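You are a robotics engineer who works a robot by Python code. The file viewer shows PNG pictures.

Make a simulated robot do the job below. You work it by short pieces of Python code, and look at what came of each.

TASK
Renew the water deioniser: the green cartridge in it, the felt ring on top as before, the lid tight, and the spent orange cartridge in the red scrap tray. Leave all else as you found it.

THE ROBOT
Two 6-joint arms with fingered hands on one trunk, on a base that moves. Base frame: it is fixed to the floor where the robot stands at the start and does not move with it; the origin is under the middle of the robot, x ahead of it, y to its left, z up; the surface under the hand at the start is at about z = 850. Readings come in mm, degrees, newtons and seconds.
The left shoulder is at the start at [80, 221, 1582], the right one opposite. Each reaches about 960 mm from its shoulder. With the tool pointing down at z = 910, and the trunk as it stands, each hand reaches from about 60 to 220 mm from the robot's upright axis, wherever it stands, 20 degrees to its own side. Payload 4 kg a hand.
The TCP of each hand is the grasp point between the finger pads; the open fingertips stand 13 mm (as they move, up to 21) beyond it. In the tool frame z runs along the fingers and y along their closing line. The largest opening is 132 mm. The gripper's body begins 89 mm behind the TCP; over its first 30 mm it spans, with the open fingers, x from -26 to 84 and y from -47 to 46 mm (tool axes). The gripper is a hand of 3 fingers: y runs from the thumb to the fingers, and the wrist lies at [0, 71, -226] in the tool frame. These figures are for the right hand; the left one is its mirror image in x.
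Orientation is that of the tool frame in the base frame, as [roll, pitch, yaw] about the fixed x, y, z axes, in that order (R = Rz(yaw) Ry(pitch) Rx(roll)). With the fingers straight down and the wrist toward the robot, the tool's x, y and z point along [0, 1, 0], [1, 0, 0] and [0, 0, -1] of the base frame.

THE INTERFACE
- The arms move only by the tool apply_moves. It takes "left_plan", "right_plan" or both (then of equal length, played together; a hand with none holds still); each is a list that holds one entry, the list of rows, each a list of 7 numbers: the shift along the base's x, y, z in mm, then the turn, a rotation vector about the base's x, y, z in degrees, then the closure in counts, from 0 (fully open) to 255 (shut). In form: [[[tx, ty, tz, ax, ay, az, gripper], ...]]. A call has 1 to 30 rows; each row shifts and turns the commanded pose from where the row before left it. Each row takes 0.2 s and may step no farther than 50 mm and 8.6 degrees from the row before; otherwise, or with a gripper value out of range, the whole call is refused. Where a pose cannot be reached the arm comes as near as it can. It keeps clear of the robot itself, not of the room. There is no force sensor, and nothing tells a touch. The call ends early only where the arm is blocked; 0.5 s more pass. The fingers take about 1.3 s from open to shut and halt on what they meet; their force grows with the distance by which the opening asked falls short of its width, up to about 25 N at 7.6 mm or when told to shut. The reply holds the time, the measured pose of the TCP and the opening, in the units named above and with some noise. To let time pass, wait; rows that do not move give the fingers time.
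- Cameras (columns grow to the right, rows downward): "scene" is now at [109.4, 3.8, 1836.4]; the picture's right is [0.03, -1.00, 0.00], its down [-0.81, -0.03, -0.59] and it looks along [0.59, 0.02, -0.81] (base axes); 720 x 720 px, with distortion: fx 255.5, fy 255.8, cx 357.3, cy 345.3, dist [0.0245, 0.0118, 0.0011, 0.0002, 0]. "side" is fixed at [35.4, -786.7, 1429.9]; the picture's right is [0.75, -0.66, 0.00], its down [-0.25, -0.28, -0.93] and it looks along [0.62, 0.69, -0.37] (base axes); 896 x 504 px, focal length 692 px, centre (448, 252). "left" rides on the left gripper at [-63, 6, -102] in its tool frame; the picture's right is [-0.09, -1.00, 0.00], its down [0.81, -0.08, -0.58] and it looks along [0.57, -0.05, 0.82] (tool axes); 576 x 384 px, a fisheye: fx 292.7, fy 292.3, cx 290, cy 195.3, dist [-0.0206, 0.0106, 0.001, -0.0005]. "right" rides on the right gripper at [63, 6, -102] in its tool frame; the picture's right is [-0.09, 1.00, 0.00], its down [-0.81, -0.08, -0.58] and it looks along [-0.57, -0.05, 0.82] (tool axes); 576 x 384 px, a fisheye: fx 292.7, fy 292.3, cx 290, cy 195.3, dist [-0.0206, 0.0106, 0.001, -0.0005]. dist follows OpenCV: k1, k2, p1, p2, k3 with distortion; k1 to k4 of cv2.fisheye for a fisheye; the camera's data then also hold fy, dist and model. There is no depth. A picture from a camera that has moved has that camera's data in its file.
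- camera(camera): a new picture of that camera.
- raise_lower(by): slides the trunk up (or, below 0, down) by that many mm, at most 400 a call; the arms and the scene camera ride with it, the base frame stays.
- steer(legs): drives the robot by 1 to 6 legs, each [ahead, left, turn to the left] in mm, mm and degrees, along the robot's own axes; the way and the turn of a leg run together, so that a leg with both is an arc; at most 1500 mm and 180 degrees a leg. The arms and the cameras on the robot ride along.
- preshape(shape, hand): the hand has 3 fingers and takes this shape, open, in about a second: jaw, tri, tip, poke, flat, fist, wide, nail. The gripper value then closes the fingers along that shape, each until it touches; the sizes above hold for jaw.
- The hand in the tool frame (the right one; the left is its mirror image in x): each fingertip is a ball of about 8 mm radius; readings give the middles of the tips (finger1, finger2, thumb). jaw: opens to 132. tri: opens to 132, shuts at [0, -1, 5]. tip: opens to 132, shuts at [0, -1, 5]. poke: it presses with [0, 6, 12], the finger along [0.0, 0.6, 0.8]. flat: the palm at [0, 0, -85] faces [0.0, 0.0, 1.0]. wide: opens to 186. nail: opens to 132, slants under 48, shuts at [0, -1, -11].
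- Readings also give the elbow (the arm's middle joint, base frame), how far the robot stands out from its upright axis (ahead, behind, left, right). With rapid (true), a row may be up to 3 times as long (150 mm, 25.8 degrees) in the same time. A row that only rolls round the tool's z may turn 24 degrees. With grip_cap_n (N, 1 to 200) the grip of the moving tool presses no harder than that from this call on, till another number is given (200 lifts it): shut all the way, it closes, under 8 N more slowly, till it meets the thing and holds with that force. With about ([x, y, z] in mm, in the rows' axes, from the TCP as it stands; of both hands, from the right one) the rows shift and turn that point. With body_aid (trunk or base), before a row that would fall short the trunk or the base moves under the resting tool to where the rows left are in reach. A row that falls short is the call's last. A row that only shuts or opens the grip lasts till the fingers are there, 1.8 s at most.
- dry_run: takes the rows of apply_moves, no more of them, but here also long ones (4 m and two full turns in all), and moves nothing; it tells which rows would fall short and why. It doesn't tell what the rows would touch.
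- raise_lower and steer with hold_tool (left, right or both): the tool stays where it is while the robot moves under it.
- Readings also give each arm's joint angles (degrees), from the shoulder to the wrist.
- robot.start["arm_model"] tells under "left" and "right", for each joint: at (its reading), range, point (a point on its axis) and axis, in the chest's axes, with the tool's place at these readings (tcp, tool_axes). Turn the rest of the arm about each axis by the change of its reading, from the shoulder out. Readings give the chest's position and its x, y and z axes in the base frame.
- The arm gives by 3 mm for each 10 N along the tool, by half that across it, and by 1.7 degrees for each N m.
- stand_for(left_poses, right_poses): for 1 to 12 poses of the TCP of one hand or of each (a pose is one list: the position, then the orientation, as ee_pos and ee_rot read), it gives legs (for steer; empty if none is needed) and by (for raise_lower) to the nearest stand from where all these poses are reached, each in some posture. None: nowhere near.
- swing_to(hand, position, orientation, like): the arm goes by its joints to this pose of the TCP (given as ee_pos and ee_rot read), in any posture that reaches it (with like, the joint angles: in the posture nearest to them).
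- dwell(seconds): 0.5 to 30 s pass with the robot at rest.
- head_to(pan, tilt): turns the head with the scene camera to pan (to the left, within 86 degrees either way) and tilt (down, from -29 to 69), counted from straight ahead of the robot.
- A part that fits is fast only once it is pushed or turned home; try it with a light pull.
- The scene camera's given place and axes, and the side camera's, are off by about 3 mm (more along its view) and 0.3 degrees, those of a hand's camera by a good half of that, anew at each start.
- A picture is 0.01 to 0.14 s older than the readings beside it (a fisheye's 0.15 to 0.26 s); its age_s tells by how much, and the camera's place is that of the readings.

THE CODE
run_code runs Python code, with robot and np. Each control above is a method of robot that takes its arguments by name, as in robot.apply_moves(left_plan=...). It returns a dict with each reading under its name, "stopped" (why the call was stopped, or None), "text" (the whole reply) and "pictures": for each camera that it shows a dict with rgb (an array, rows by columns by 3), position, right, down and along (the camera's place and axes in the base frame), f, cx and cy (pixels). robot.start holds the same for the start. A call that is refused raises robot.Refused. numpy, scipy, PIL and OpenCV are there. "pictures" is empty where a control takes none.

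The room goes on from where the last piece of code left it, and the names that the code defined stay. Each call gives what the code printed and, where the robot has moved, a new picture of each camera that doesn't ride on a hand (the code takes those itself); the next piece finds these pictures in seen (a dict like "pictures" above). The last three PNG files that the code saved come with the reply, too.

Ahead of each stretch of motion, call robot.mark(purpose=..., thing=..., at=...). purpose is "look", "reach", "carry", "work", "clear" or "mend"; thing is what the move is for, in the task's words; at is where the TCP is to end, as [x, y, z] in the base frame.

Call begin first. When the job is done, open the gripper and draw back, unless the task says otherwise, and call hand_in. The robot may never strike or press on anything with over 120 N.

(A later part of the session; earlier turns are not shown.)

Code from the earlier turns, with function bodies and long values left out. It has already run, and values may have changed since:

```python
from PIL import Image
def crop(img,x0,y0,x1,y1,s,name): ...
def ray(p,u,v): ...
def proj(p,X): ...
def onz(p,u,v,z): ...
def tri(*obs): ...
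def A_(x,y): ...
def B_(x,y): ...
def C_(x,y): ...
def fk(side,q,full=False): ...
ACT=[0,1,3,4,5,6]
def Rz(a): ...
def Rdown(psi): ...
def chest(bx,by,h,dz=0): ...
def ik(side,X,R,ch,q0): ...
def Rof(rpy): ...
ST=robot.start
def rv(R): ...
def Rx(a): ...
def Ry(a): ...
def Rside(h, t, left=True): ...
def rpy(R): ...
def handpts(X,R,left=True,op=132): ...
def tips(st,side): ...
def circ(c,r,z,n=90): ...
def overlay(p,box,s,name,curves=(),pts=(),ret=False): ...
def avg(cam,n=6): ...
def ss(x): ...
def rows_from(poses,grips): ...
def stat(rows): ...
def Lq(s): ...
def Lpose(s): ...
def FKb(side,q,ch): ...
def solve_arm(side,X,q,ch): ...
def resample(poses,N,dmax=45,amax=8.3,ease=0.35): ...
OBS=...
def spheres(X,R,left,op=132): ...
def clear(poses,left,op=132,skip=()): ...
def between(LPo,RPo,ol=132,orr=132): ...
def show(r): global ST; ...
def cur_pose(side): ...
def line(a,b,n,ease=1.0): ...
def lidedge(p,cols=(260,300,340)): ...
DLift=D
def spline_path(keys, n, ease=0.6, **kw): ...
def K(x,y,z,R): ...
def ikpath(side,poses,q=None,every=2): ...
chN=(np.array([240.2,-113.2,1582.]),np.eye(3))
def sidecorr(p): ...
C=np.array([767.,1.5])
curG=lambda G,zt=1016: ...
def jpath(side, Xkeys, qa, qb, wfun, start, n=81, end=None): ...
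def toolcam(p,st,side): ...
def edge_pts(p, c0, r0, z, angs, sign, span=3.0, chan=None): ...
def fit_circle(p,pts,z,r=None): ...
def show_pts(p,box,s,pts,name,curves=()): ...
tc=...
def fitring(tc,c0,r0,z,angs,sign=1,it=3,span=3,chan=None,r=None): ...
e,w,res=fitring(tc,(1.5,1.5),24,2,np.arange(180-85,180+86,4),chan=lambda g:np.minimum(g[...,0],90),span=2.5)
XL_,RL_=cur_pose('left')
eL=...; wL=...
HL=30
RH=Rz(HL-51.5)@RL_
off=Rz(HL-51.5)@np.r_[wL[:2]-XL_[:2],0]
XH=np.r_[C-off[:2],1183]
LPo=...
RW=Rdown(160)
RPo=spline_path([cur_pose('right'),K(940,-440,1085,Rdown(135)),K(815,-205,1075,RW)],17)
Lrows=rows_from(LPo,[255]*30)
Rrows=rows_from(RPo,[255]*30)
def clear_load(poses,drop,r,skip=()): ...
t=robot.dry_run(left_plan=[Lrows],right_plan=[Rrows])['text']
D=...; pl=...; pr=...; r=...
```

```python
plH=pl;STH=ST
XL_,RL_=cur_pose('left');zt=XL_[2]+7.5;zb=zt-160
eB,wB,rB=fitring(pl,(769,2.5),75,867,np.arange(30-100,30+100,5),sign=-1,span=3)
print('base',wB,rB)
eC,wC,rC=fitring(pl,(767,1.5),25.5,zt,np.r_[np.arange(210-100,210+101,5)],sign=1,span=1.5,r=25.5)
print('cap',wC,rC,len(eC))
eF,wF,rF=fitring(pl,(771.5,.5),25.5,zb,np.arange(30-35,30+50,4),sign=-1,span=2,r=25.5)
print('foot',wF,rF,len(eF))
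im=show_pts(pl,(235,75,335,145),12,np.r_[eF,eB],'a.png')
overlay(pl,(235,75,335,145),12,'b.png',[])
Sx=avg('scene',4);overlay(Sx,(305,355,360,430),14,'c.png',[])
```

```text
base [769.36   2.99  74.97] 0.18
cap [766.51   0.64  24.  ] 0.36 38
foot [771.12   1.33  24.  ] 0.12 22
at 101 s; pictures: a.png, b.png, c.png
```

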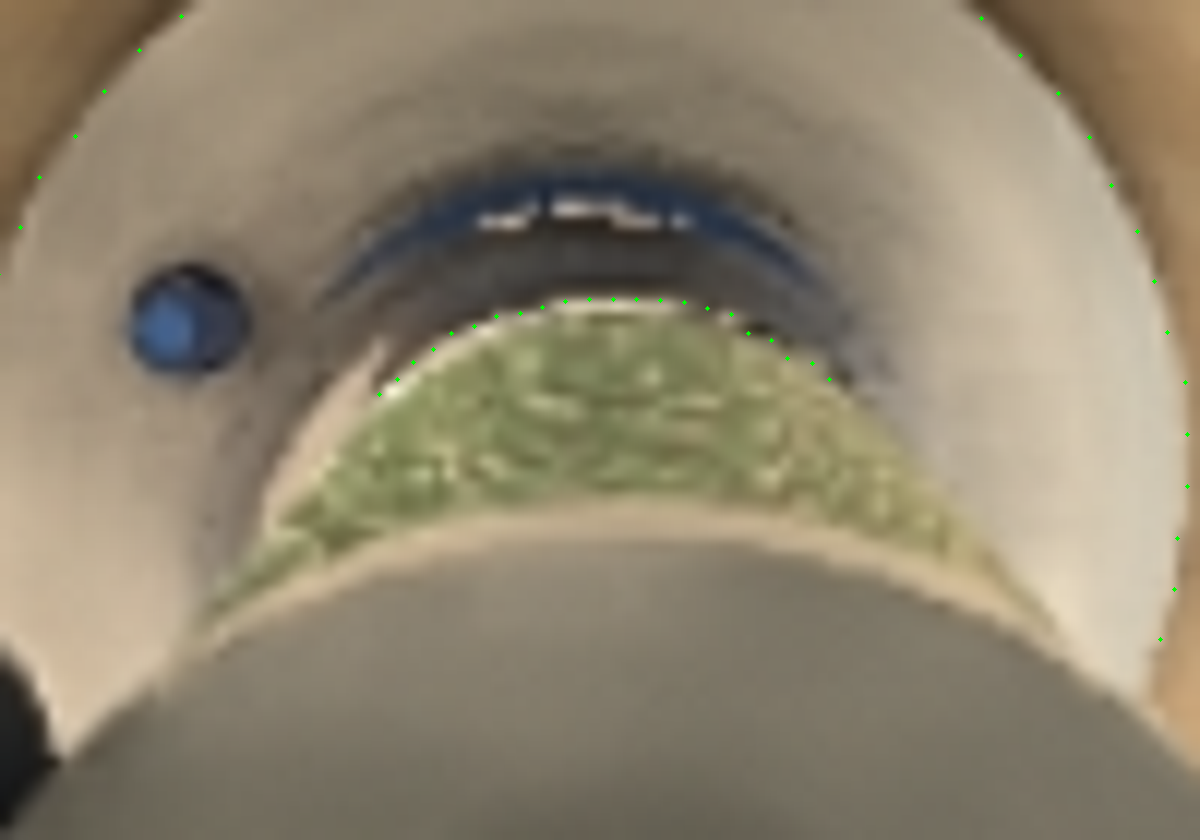

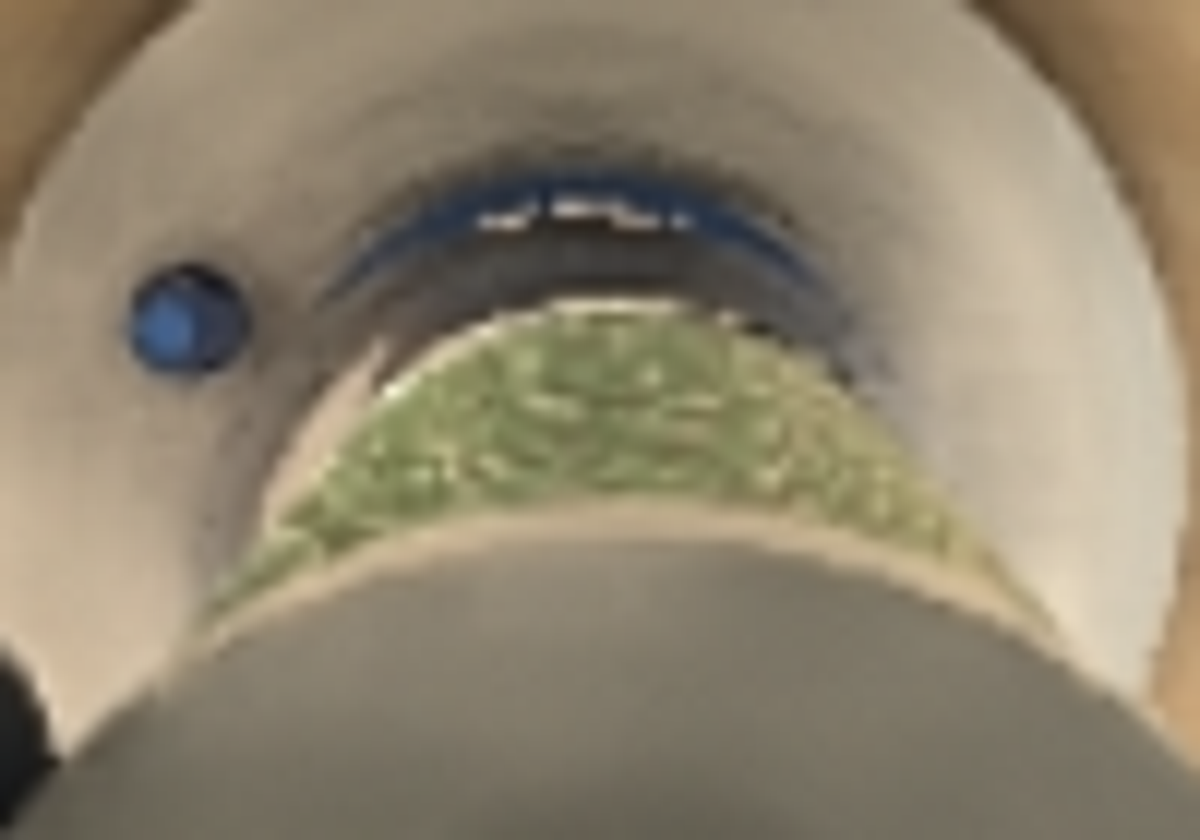

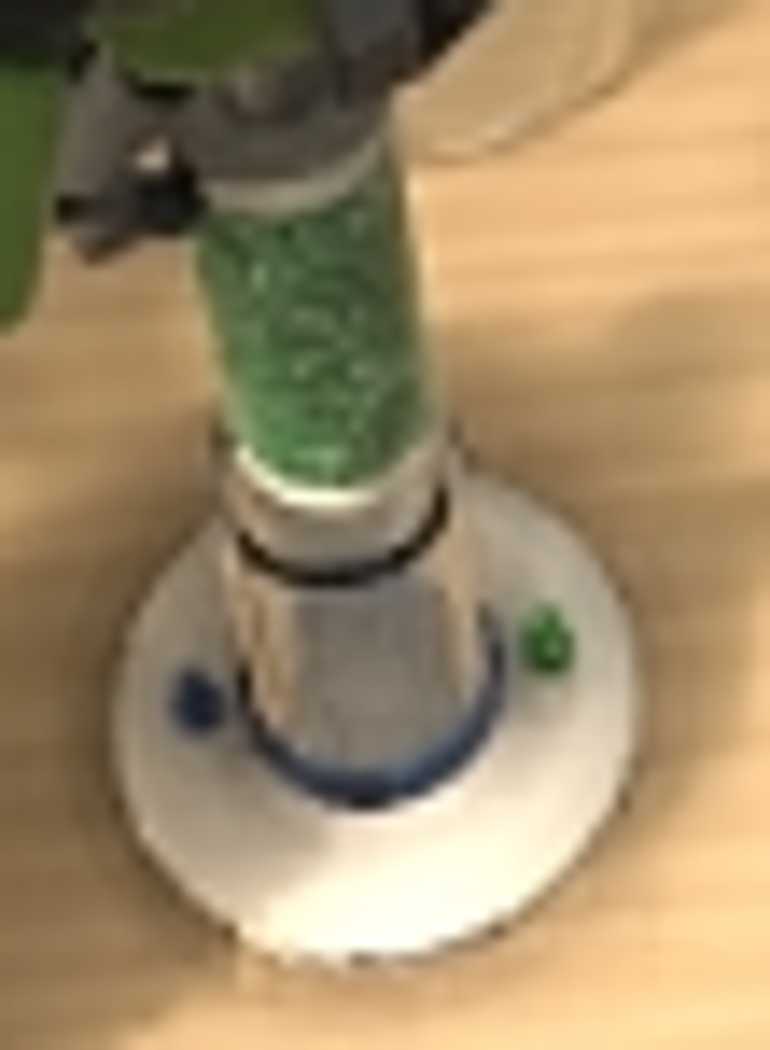

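```python
w=np.array([.25,.45,.3])
rows=[[1.5*k,1.6*k,-17*k,0,1.4*k,0,255] for k in w]
r=robot.apply_moves(left_plan=[rows]);show(r)
pl=avg('left',4);pr=avg('right',3)
XL_,RL_=cur_pose('left');zt=XL_[2]+7.5;zb=zt-160
eB,wB,rB=fitring(pl,(769,2.5),75,867,np.arange(30-100,30+100,5),sign=-1,span=3);print('base',wB,rB)
eC,wC,rC=fitring(pl,(767,1.5),25.5,zt,np.r_[np.arange(210-100,210+101,5)],sign=1,span=1.5,r=25.5);print('cap',wC,rC,len(eC))
eF,wF,rF=fitring(pl,(769,2),25.5,zb,np.arange(30-40,30+44,4),sign=-1,span=2,r=25.5);print('foot',wF,rF,len(eF),zb)
show_pts(pl,(235,75,335,145),12,np.r_[eF,eB],'a.png',[circ(wB[:2]-[.6,.4],32.5,1006),circ(wB[:2]-[.6,.4],27.5,1006)])
overlay(pl,(235,75,335,145),12,'b.png',[])
overlay(pr,(370,240,440,350),8,'c.png',[circ(C,32.5,1006),circ(C,25.5,zb)])
```

```text
time : 102.1
left_ee_pos : [769.7, -0.2, 1164.9]
left_ee_rot : [179.5, 13.8, -149.7]
left_opening : 44.0
left_joint angles : [-11.3, 6.0, 0.0, 120.5, 20.7, -89.5, 133.5]
right_ee_pos : [814.3, -204.3, 1074.3]
right_ee_rot : [179.7, -0.1, -109.9]
right_opening : 38.8
right_joint angles : [-19.8, 12.9, 0.0, 96.5, -24.8, -78.0, -142.1]
robot x, y, heading : [238.8, -113.9, -0.0]
chest position : [240.9, -114.4, 1581.0]
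stopped : None
["left joints allow a turn about the tool's z of: [40.0, -40.0]"]
base [770.32   2.98  74.41] 0.19
cap [768.39   2.13  24.  ] 0.5 39
foot [770.94   2.62  24.  ] 0.21 21 1012.4000000000001
at 102 s; pictures: scene, side, a.png, b.png, c.png
```

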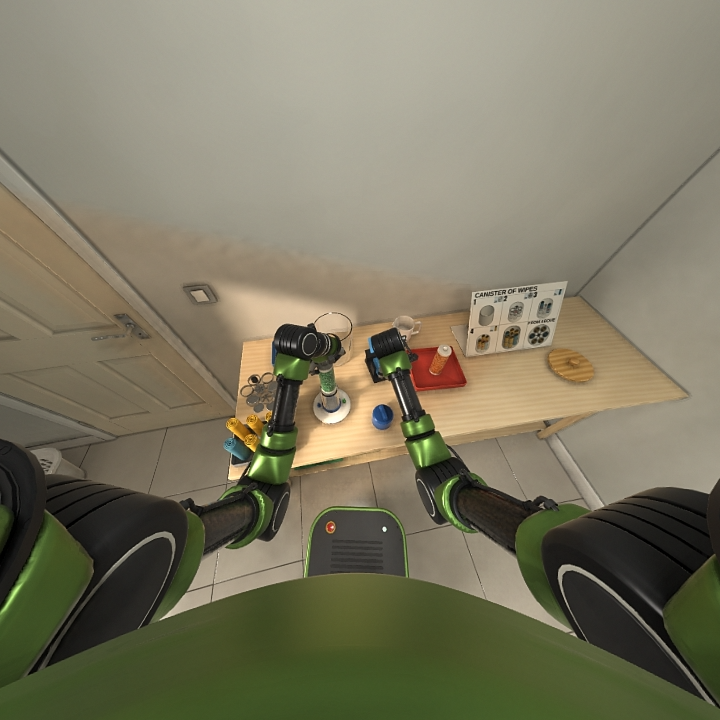

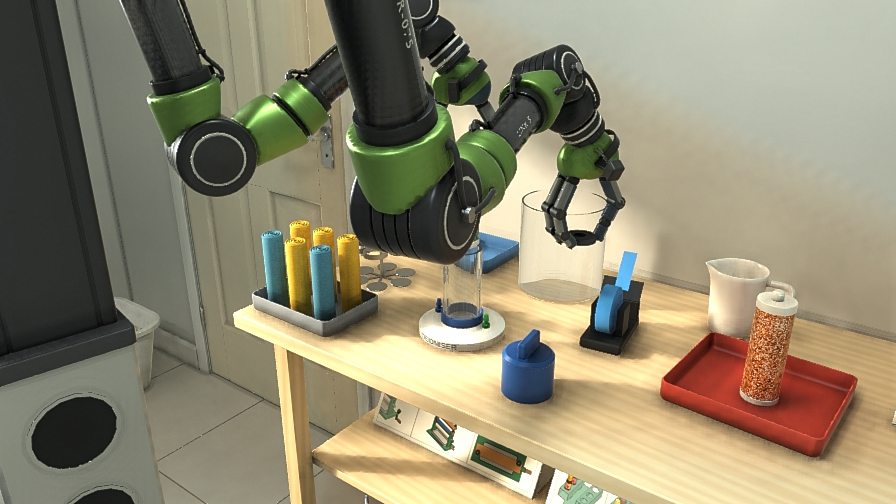

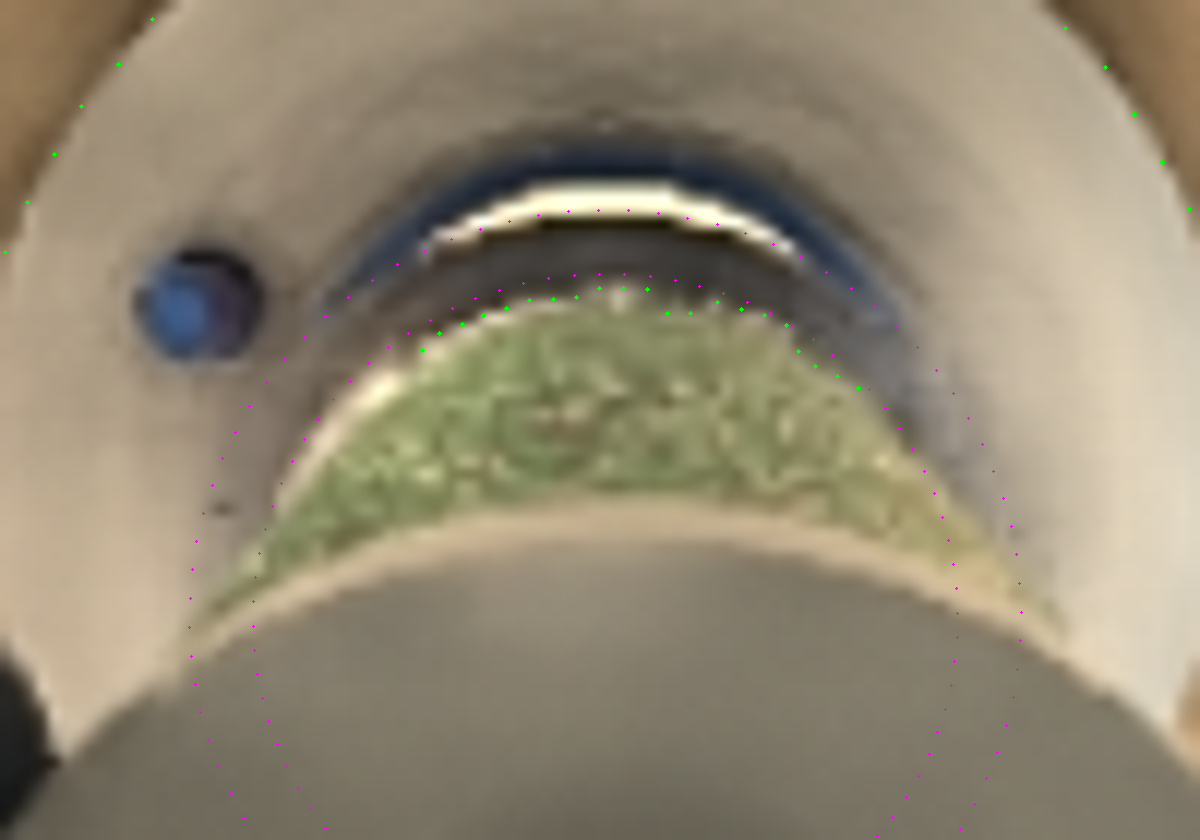

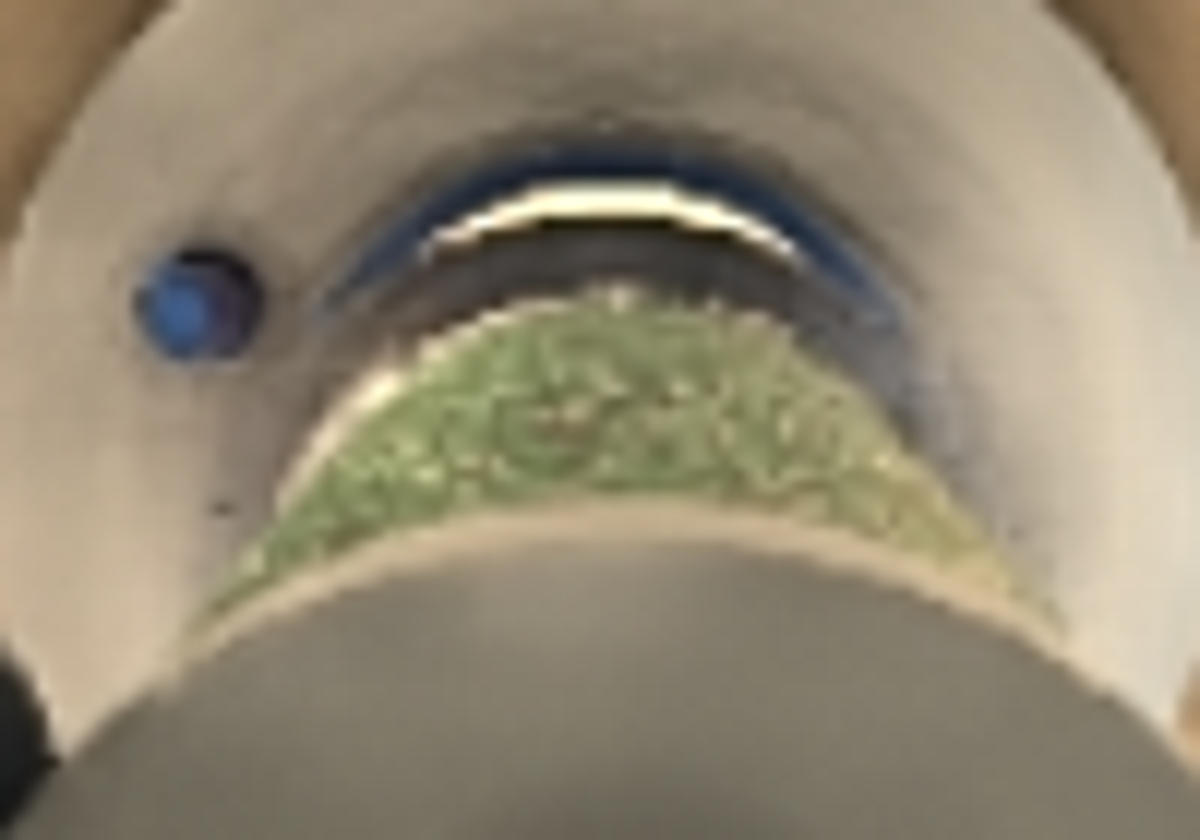

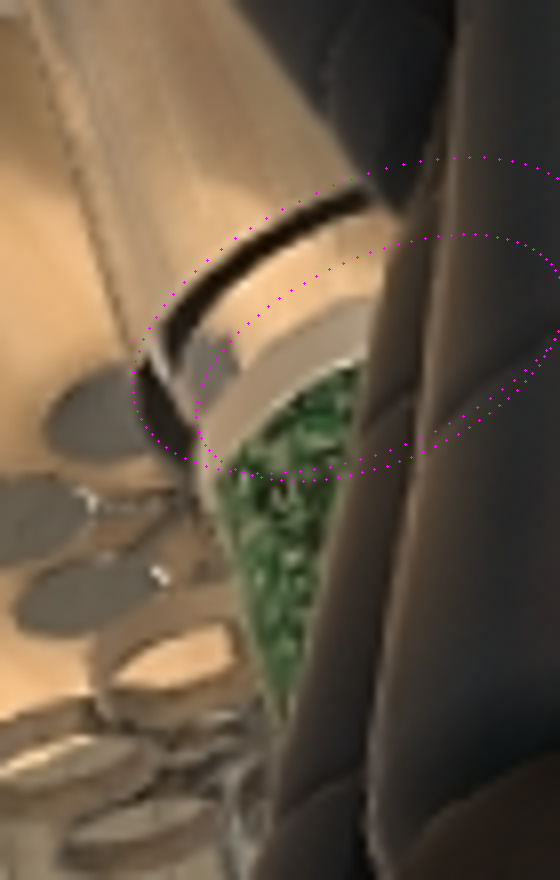

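```python
z0=ST['left_ee_pos'][2]
rows=[[0,0,-2,0,.55,0,255]]+[[0,0,-dz,0,0,0,255] for dz in (3,3,4,4,4)]
robot.mark(purpose='carry',thing='green cartridge into the deioniser',at=[768,0,1027])
r=robot.apply_moves(left_plan=[rows]);show(r)
pl=avg('left',3);pr=avg('right',3)
print('sank',z0-ST['left_ee_pos'][2])
overlay(pl,(190,40,390,260),4,'a.png',[]);overlay(pr,(370,240,440,350),8,'c.png',[])
```

```text
time : 103.6
left_ee_pos : [769.9, -1.2, 1145.5]
left_ee_rot : [178.9, 13.2, -149.8]
left_opening : 43.9
left_joint angles : [-11.4, 5.2, 0.0, 118.1, 20.5, -87.4, 132.7]
right_ee_pos : [814.3, -204.4, 1074.2]
right_ee_rot : [179.7, -0.1, -109.9]
right_opening : 38.8
right_joint angles : [-19.8, 12.9, 0.0, 96.5, -24.8, -78.0, -142.1]
robot x, y, heading : [238.8, -113.9, -0.0]
chest position : [241.0, -114.5, 1581.0]
stopped : None
["left joints allow a turn about the tool's z of: [40.0, -40.0]"]
sank 19.40000000000009
at 104 s; pictures: scene, side, a.png, c.png
```

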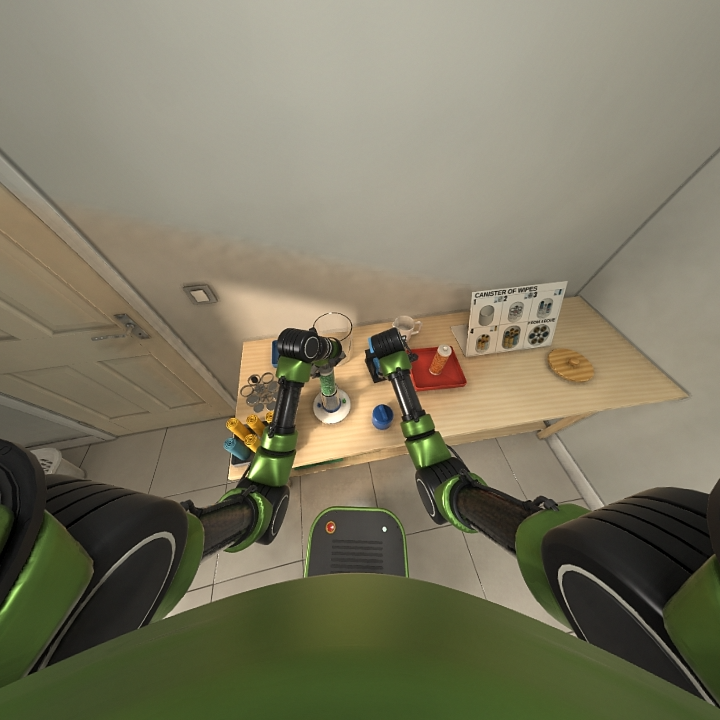

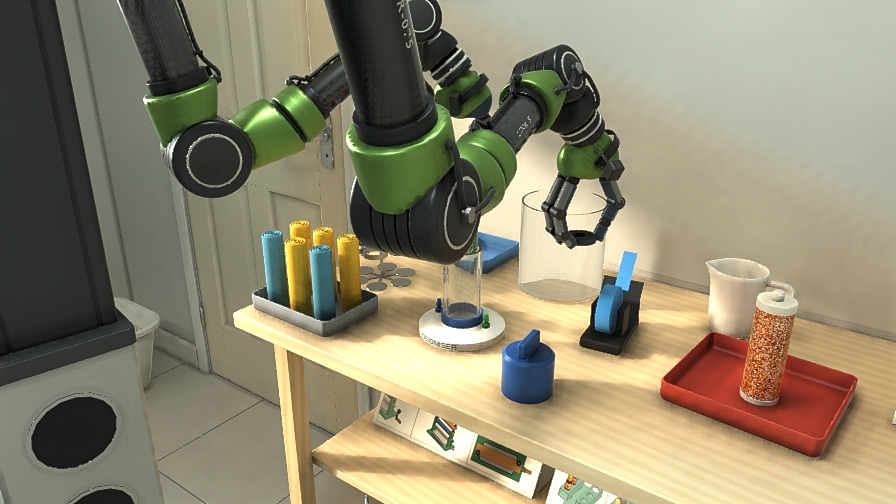

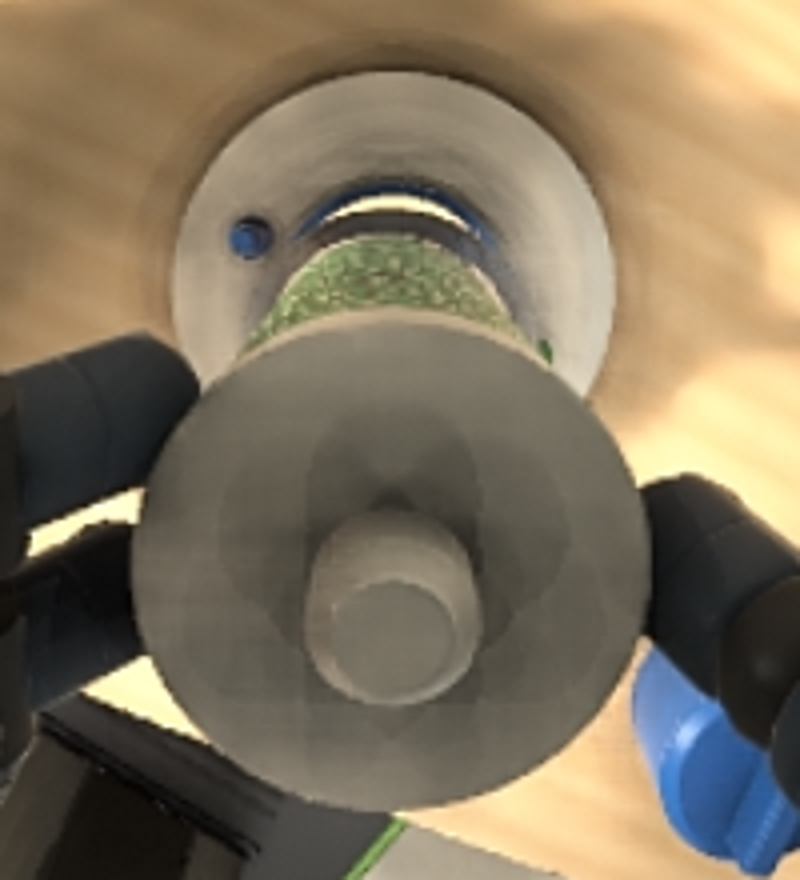

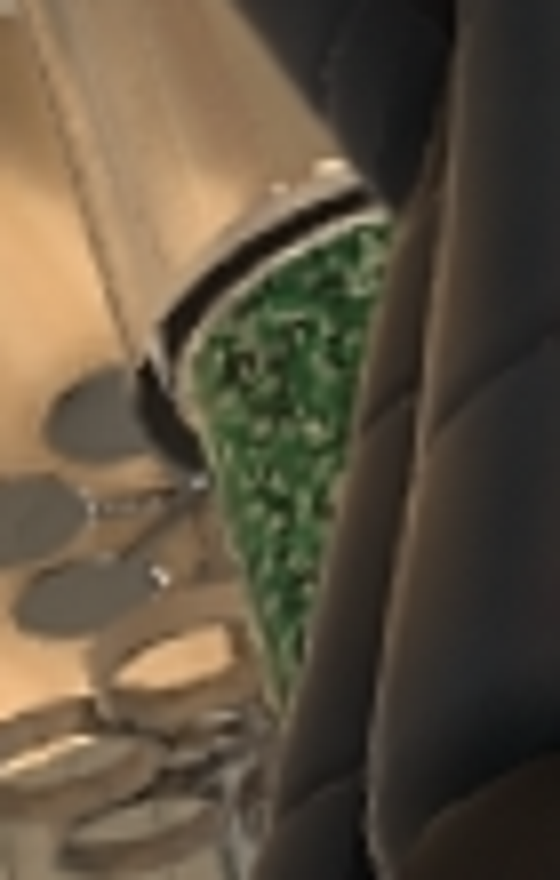

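```python
z0=ST['left_ee_pos'][2]
dzs=(5,9,13,16,17,17,14,11,7,4.5,3,2.5)
rows=[[0,0,-dz,0,0,0,255] for dz in dzs]
r=robot.apply_moves(left_plan=[rows]);show(r)
pl=avg('left',3);pr=avg('right',3);D=avg('side',3)
print('sank',z0-ST['left_ee_pos'][2],'of',sum(dzs))
overlay(pl,(190,40,390,260),4,'a.png',[]);overlay(sidecorr(D),(420,230,510,360),7,'c.png',[])
```

```text
time : 106.5
left_ee_pos : [769.9, 0.1, 1027.5]
left_ee_rot : [179.0, 13.2, -149.8]
left_opening : 44.4
left_joint angles : [-11.3, -0.1, 0.0, 103.5, 22.1, -68.8, 125.2]
right_ee_pos : [813.9, -204.3, 1074.4]
right_ee_rot : [179.7, -0.1, -109.9]
right_opening : 38.8
right_joint angles : [-19.8, 12.9, 0.0, 96.5, -24.8, -78.0, -142.0]
robot x, y, heading : [238.8, -113.9, -0.0]
chest position : [239.8, -113.8, 1581.9]
stopped : None
["left joints allow a turn about the tool's z of: [70.0, -30.0]"]
sank 118.0 of 119.0
at 107 s; pictures: scene, side, a.png, c.png
```

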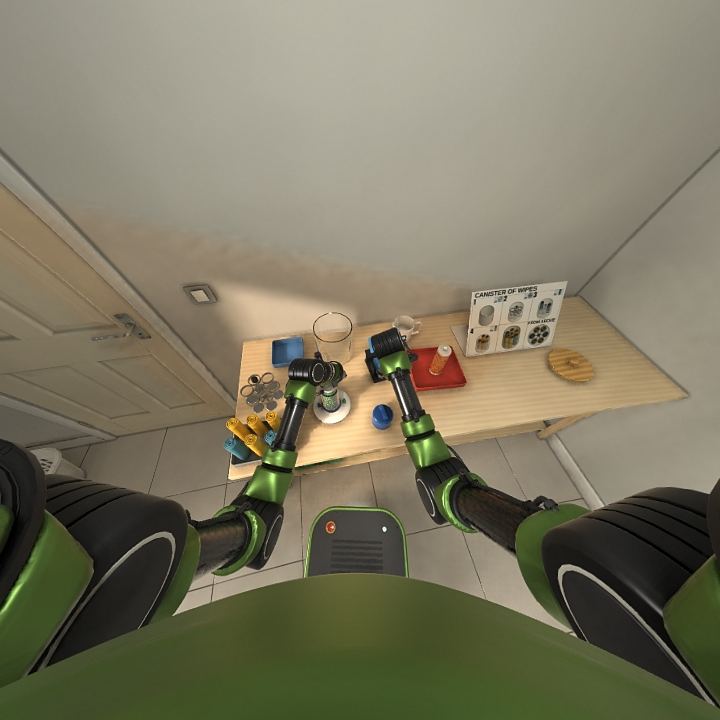

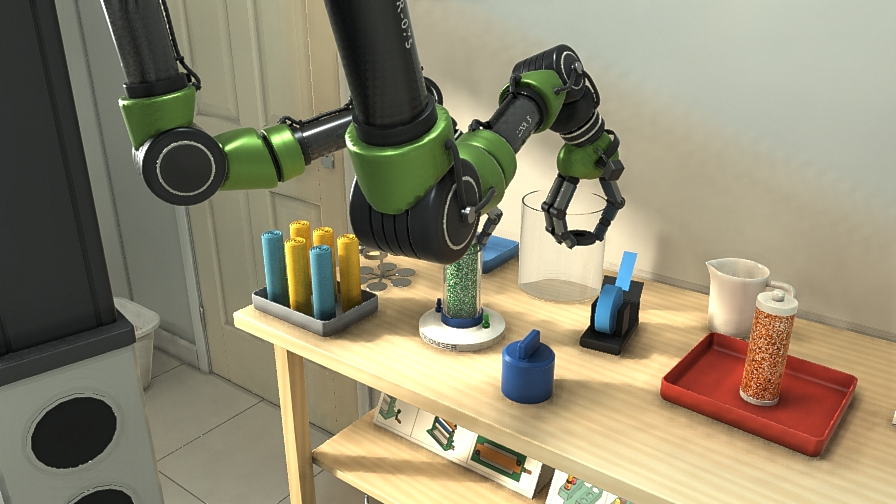

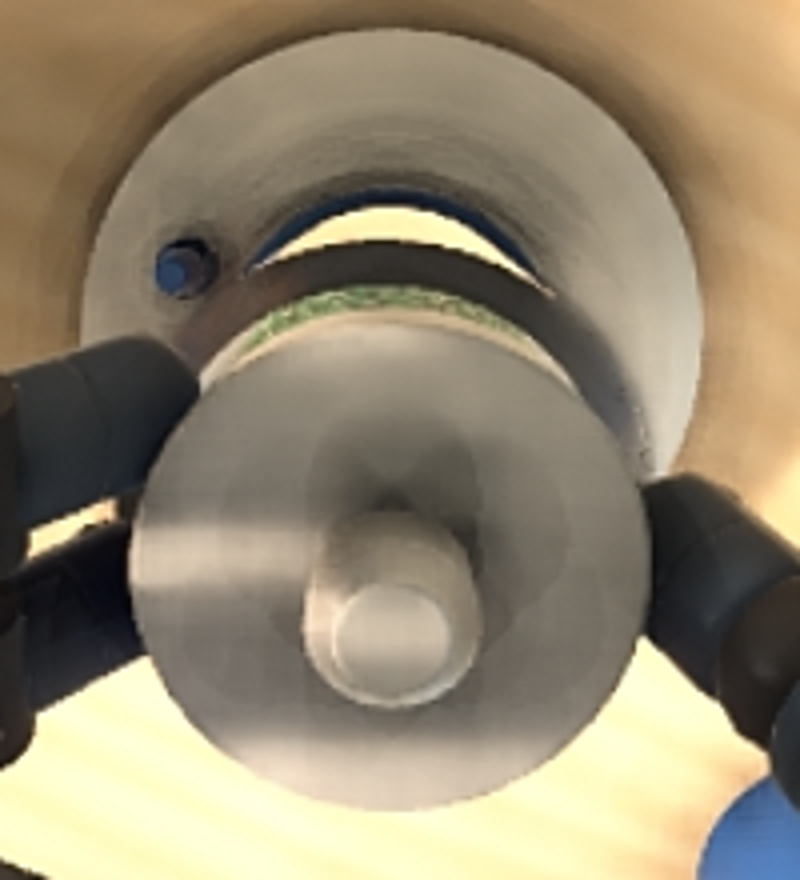

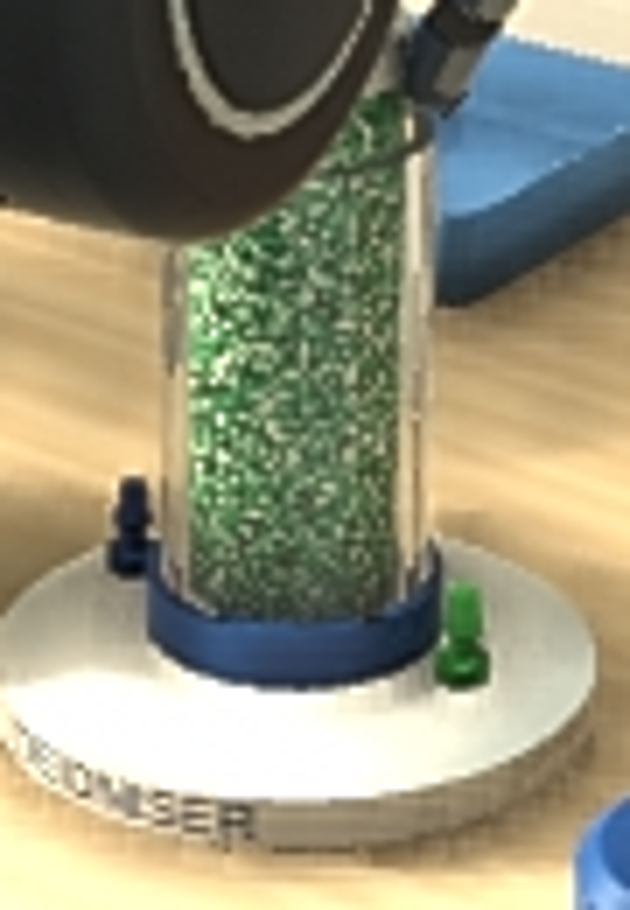

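```python
OBS['deion']=(767,1.5,33,1007);OBS['cart']=(767,1.5,26,1036);OBS['nub']=(767,1.5,9,1048)
XT=np.array([767.3,2.0,930.5]);RT=Rside(12,5)
qa=np.array(ST['left_joint angles']);qb,e=ik('left',XT,RT,chN,[-21,-6,0,55,-11,38,101]);print(qb,e)
X0=cur_pose('left')[0]
PLo,Q=jpath('left',[X0,[745,-4,1030],[735,-4,975],XT],qa,qb,lambda s:np.array([ss(s/.8),s,s]),cur_pose('left'))
for i in range(0,81,8): print(PLo[i][0].round(),Q[i][ACT].round(),'z',PLo[i][1][:,2],'y',PLo[i][1][:,1])
LPo,cst=resample(PLo,17,ease=.7);print(cst)
LPo=[LPo[0]]*3+LPo
Lrows=rows_from(LPo,[50]*17+[60]*30)
RPo=[cur_pose('right')]*10+spline_path([cur_pose('right'),K(790,-90,1090,Rdown(165)),K(769,1,1080,Rdown(168))],10)
RPo=RPo[:len(LPo)] if len(RPo)>len(LPo) else RPo
print(len(LPo),len(RPo))
Rrows=rows_from(RPo,[255]*30);print(stat(Lrows),stat(Rrows))
print(clear(LPo,True,106,('dbase',)),clear(RPo,False,42),between(LPo,RPo,106,42))
print(robot.dry_run(left_plan=[Lrows],right_plan=[Rrows])['text'])
```

```text
[-20.93  -5.62   0.    53.83 -11.6   38.35 101.99] 1.0227299847450544e-11
[ 770.    0. 1028.] [-11.  -0. 104.  22. -69. 125.] z [ 0.19  0.13 -0.97] y [-0.51  0.86  0.02]
[ 758.   -2. 1029.] [-13.  -7. 108.  21. -58. 123.] z [ 0.34  0.13 -0.93] y [-0.51  0.86 -0.06]
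[ 749.   -3. 1021.] [-17. -11. 108.  17. -47. 121.] z [ 0.46  0.18 -0.87] y [-0.49  0.87 -0.08]
[ 745.   -3. 1009.] [-20. -15. 106.  11. -37. 118.] z [ 0.57  0.23 -0.79] y [-0.45  0.89 -0.06]
[742.  -4. 997.] [-24. -17. 102.   5. -26. 116.] z [ 0.68  0.27 -0.68] y [-0.39  0.92 -0.03]
[742.  -3. 985.] [-26. -18.  97.  -1. -15. 114.] z [ 0.78  0.29 -0.56] y [-0.34  0.94  0.02]
[745.  -2. 973.] [-26. -17.  90.  -6.  -5. 111.] z [ 0.86  0.28 -0.43] y [-0.28  0.96  0.06]
[748.  -2. 961.] [-25. -16.  82. -10.   6. 109.] z [ 0.91  0.26 -0.33] y [-0.25  0.97  0.08]
[753.  -1. 950.] [-24. -14.  74. -12.  17. 107.] z [ 0.94  0.23 -0.24] y [-0.23  0.97  0.06]
[760.   1. 940.] [-22. -10.  65. -12.  28. 104.] z [ 0.96  0.22 -0.16] y [-0.22  0.98  0.03]
[767.   2. 931.] [-21.  -6.  54. -12.  38. 102.] z [ 0.97  0.21 -0.09] y [-0.21  0.98 -0.  ]
9.384279396978828
21 21
(20, np.float64(10.2), np.float64(6.2)) (20, np.float64(27.2), np.float64(1.1))
[('deion', (16, 10)), ('cart', (22, 8)), ('nub', (39, 8)), ('table', (44, 20)), ('lid', (80, 17))] [('nub', (22, 19)), ('cart', (28, 20)), ('deion', (57, 20)), ('lid', (124, 10)), ('tape', (125, 0))] (63, 18)
every row is in reach
left fingertips at the last pose, as now bent (base frame): [[767.0, 32.0, 941.0], [764.0, 33.0, 917.0], [777.0, -27.0, 929.0]]
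right fingertips at the last pose, as now bent (base frame): [[742.0, -7.0, 1075.0], [743.0, 18.0, 1074.0], [797.0, -6.0, 1076.0]]
at 107 s; pictures: scene, side
```

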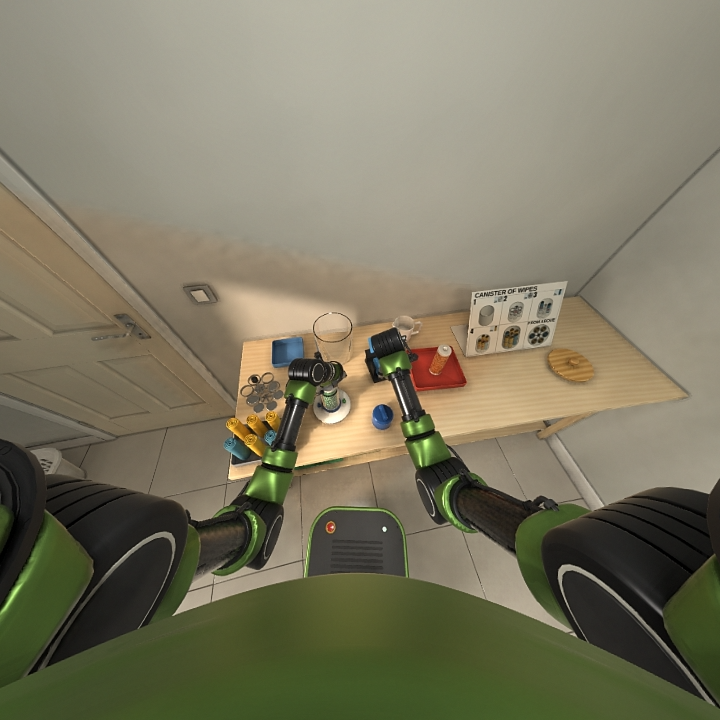

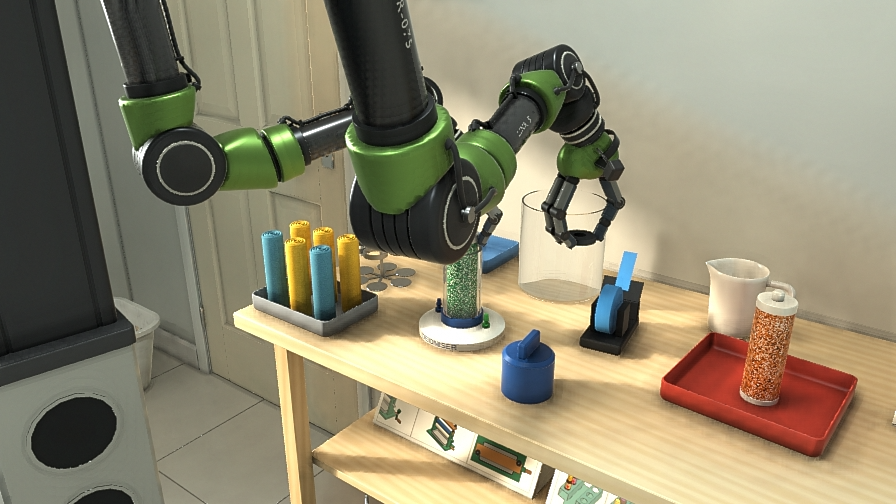

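```python
Lrows=rows_from(LPo,[25]*17+[45,60,60])
robot.mark(purpose='carry',thing='felt ring (left hand lets go of the green cartridge and reaches for the tube)',at=[769,1,1080])
r=robot.apply_moves(left_plan=[Lrows],right_plan=[Rrows]);show(r)
pl=avg('left',3);pr=avg('right',4);D=avg('side',4)
overlay(pl,(0,0,576,384),2,'a.png',[circ(C,75,867),circ(C,32,931)],list(tips(ST,'left')))
overlay(pr,(210,40,380,240),5.5,'b.png',[circ(C,32.5,1006),circ(C,25.5,1034)])
Image.fromarray(np.hstack([overlay(D,(425,185,505,270),10,'',[],ret=True),overlay(DLift,(425,185,505,270),10,'',[],ret=True)])).save('c.png')
```

```text
time : 113.3
left_ee_pos : [766.8, 4.1, 929.7]
left_ee_rot : [178.5, 85.0, -169.7]
left_opening : 103.2
left_joint angles : [-20.8, -6.0, 0.0, 54.2, -11.8, 38.6, 101.8]
right_ee_pos : [769.4, 0.1, 1079.3]
right_ee_rot : [179.7, 0.1, -102.2]
right_opening : 39.1
right_joint angles : [-42.4, 22.5, 0.0, 83.3, -31.8, -81.4, -127.4]
robot x, y, heading : [238.8, -113.9, -0.0]
chest position : [240.5, -113.8, 1581.6]
stopped : None
["left joints allow a turn about the tool's z of: [30.0, -40.0]", "right joints allow a turn about the tool's z of: [60.0, -40.0]"]
at 113 s; pictures: scene, side, a.png, b.png, c.png
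```

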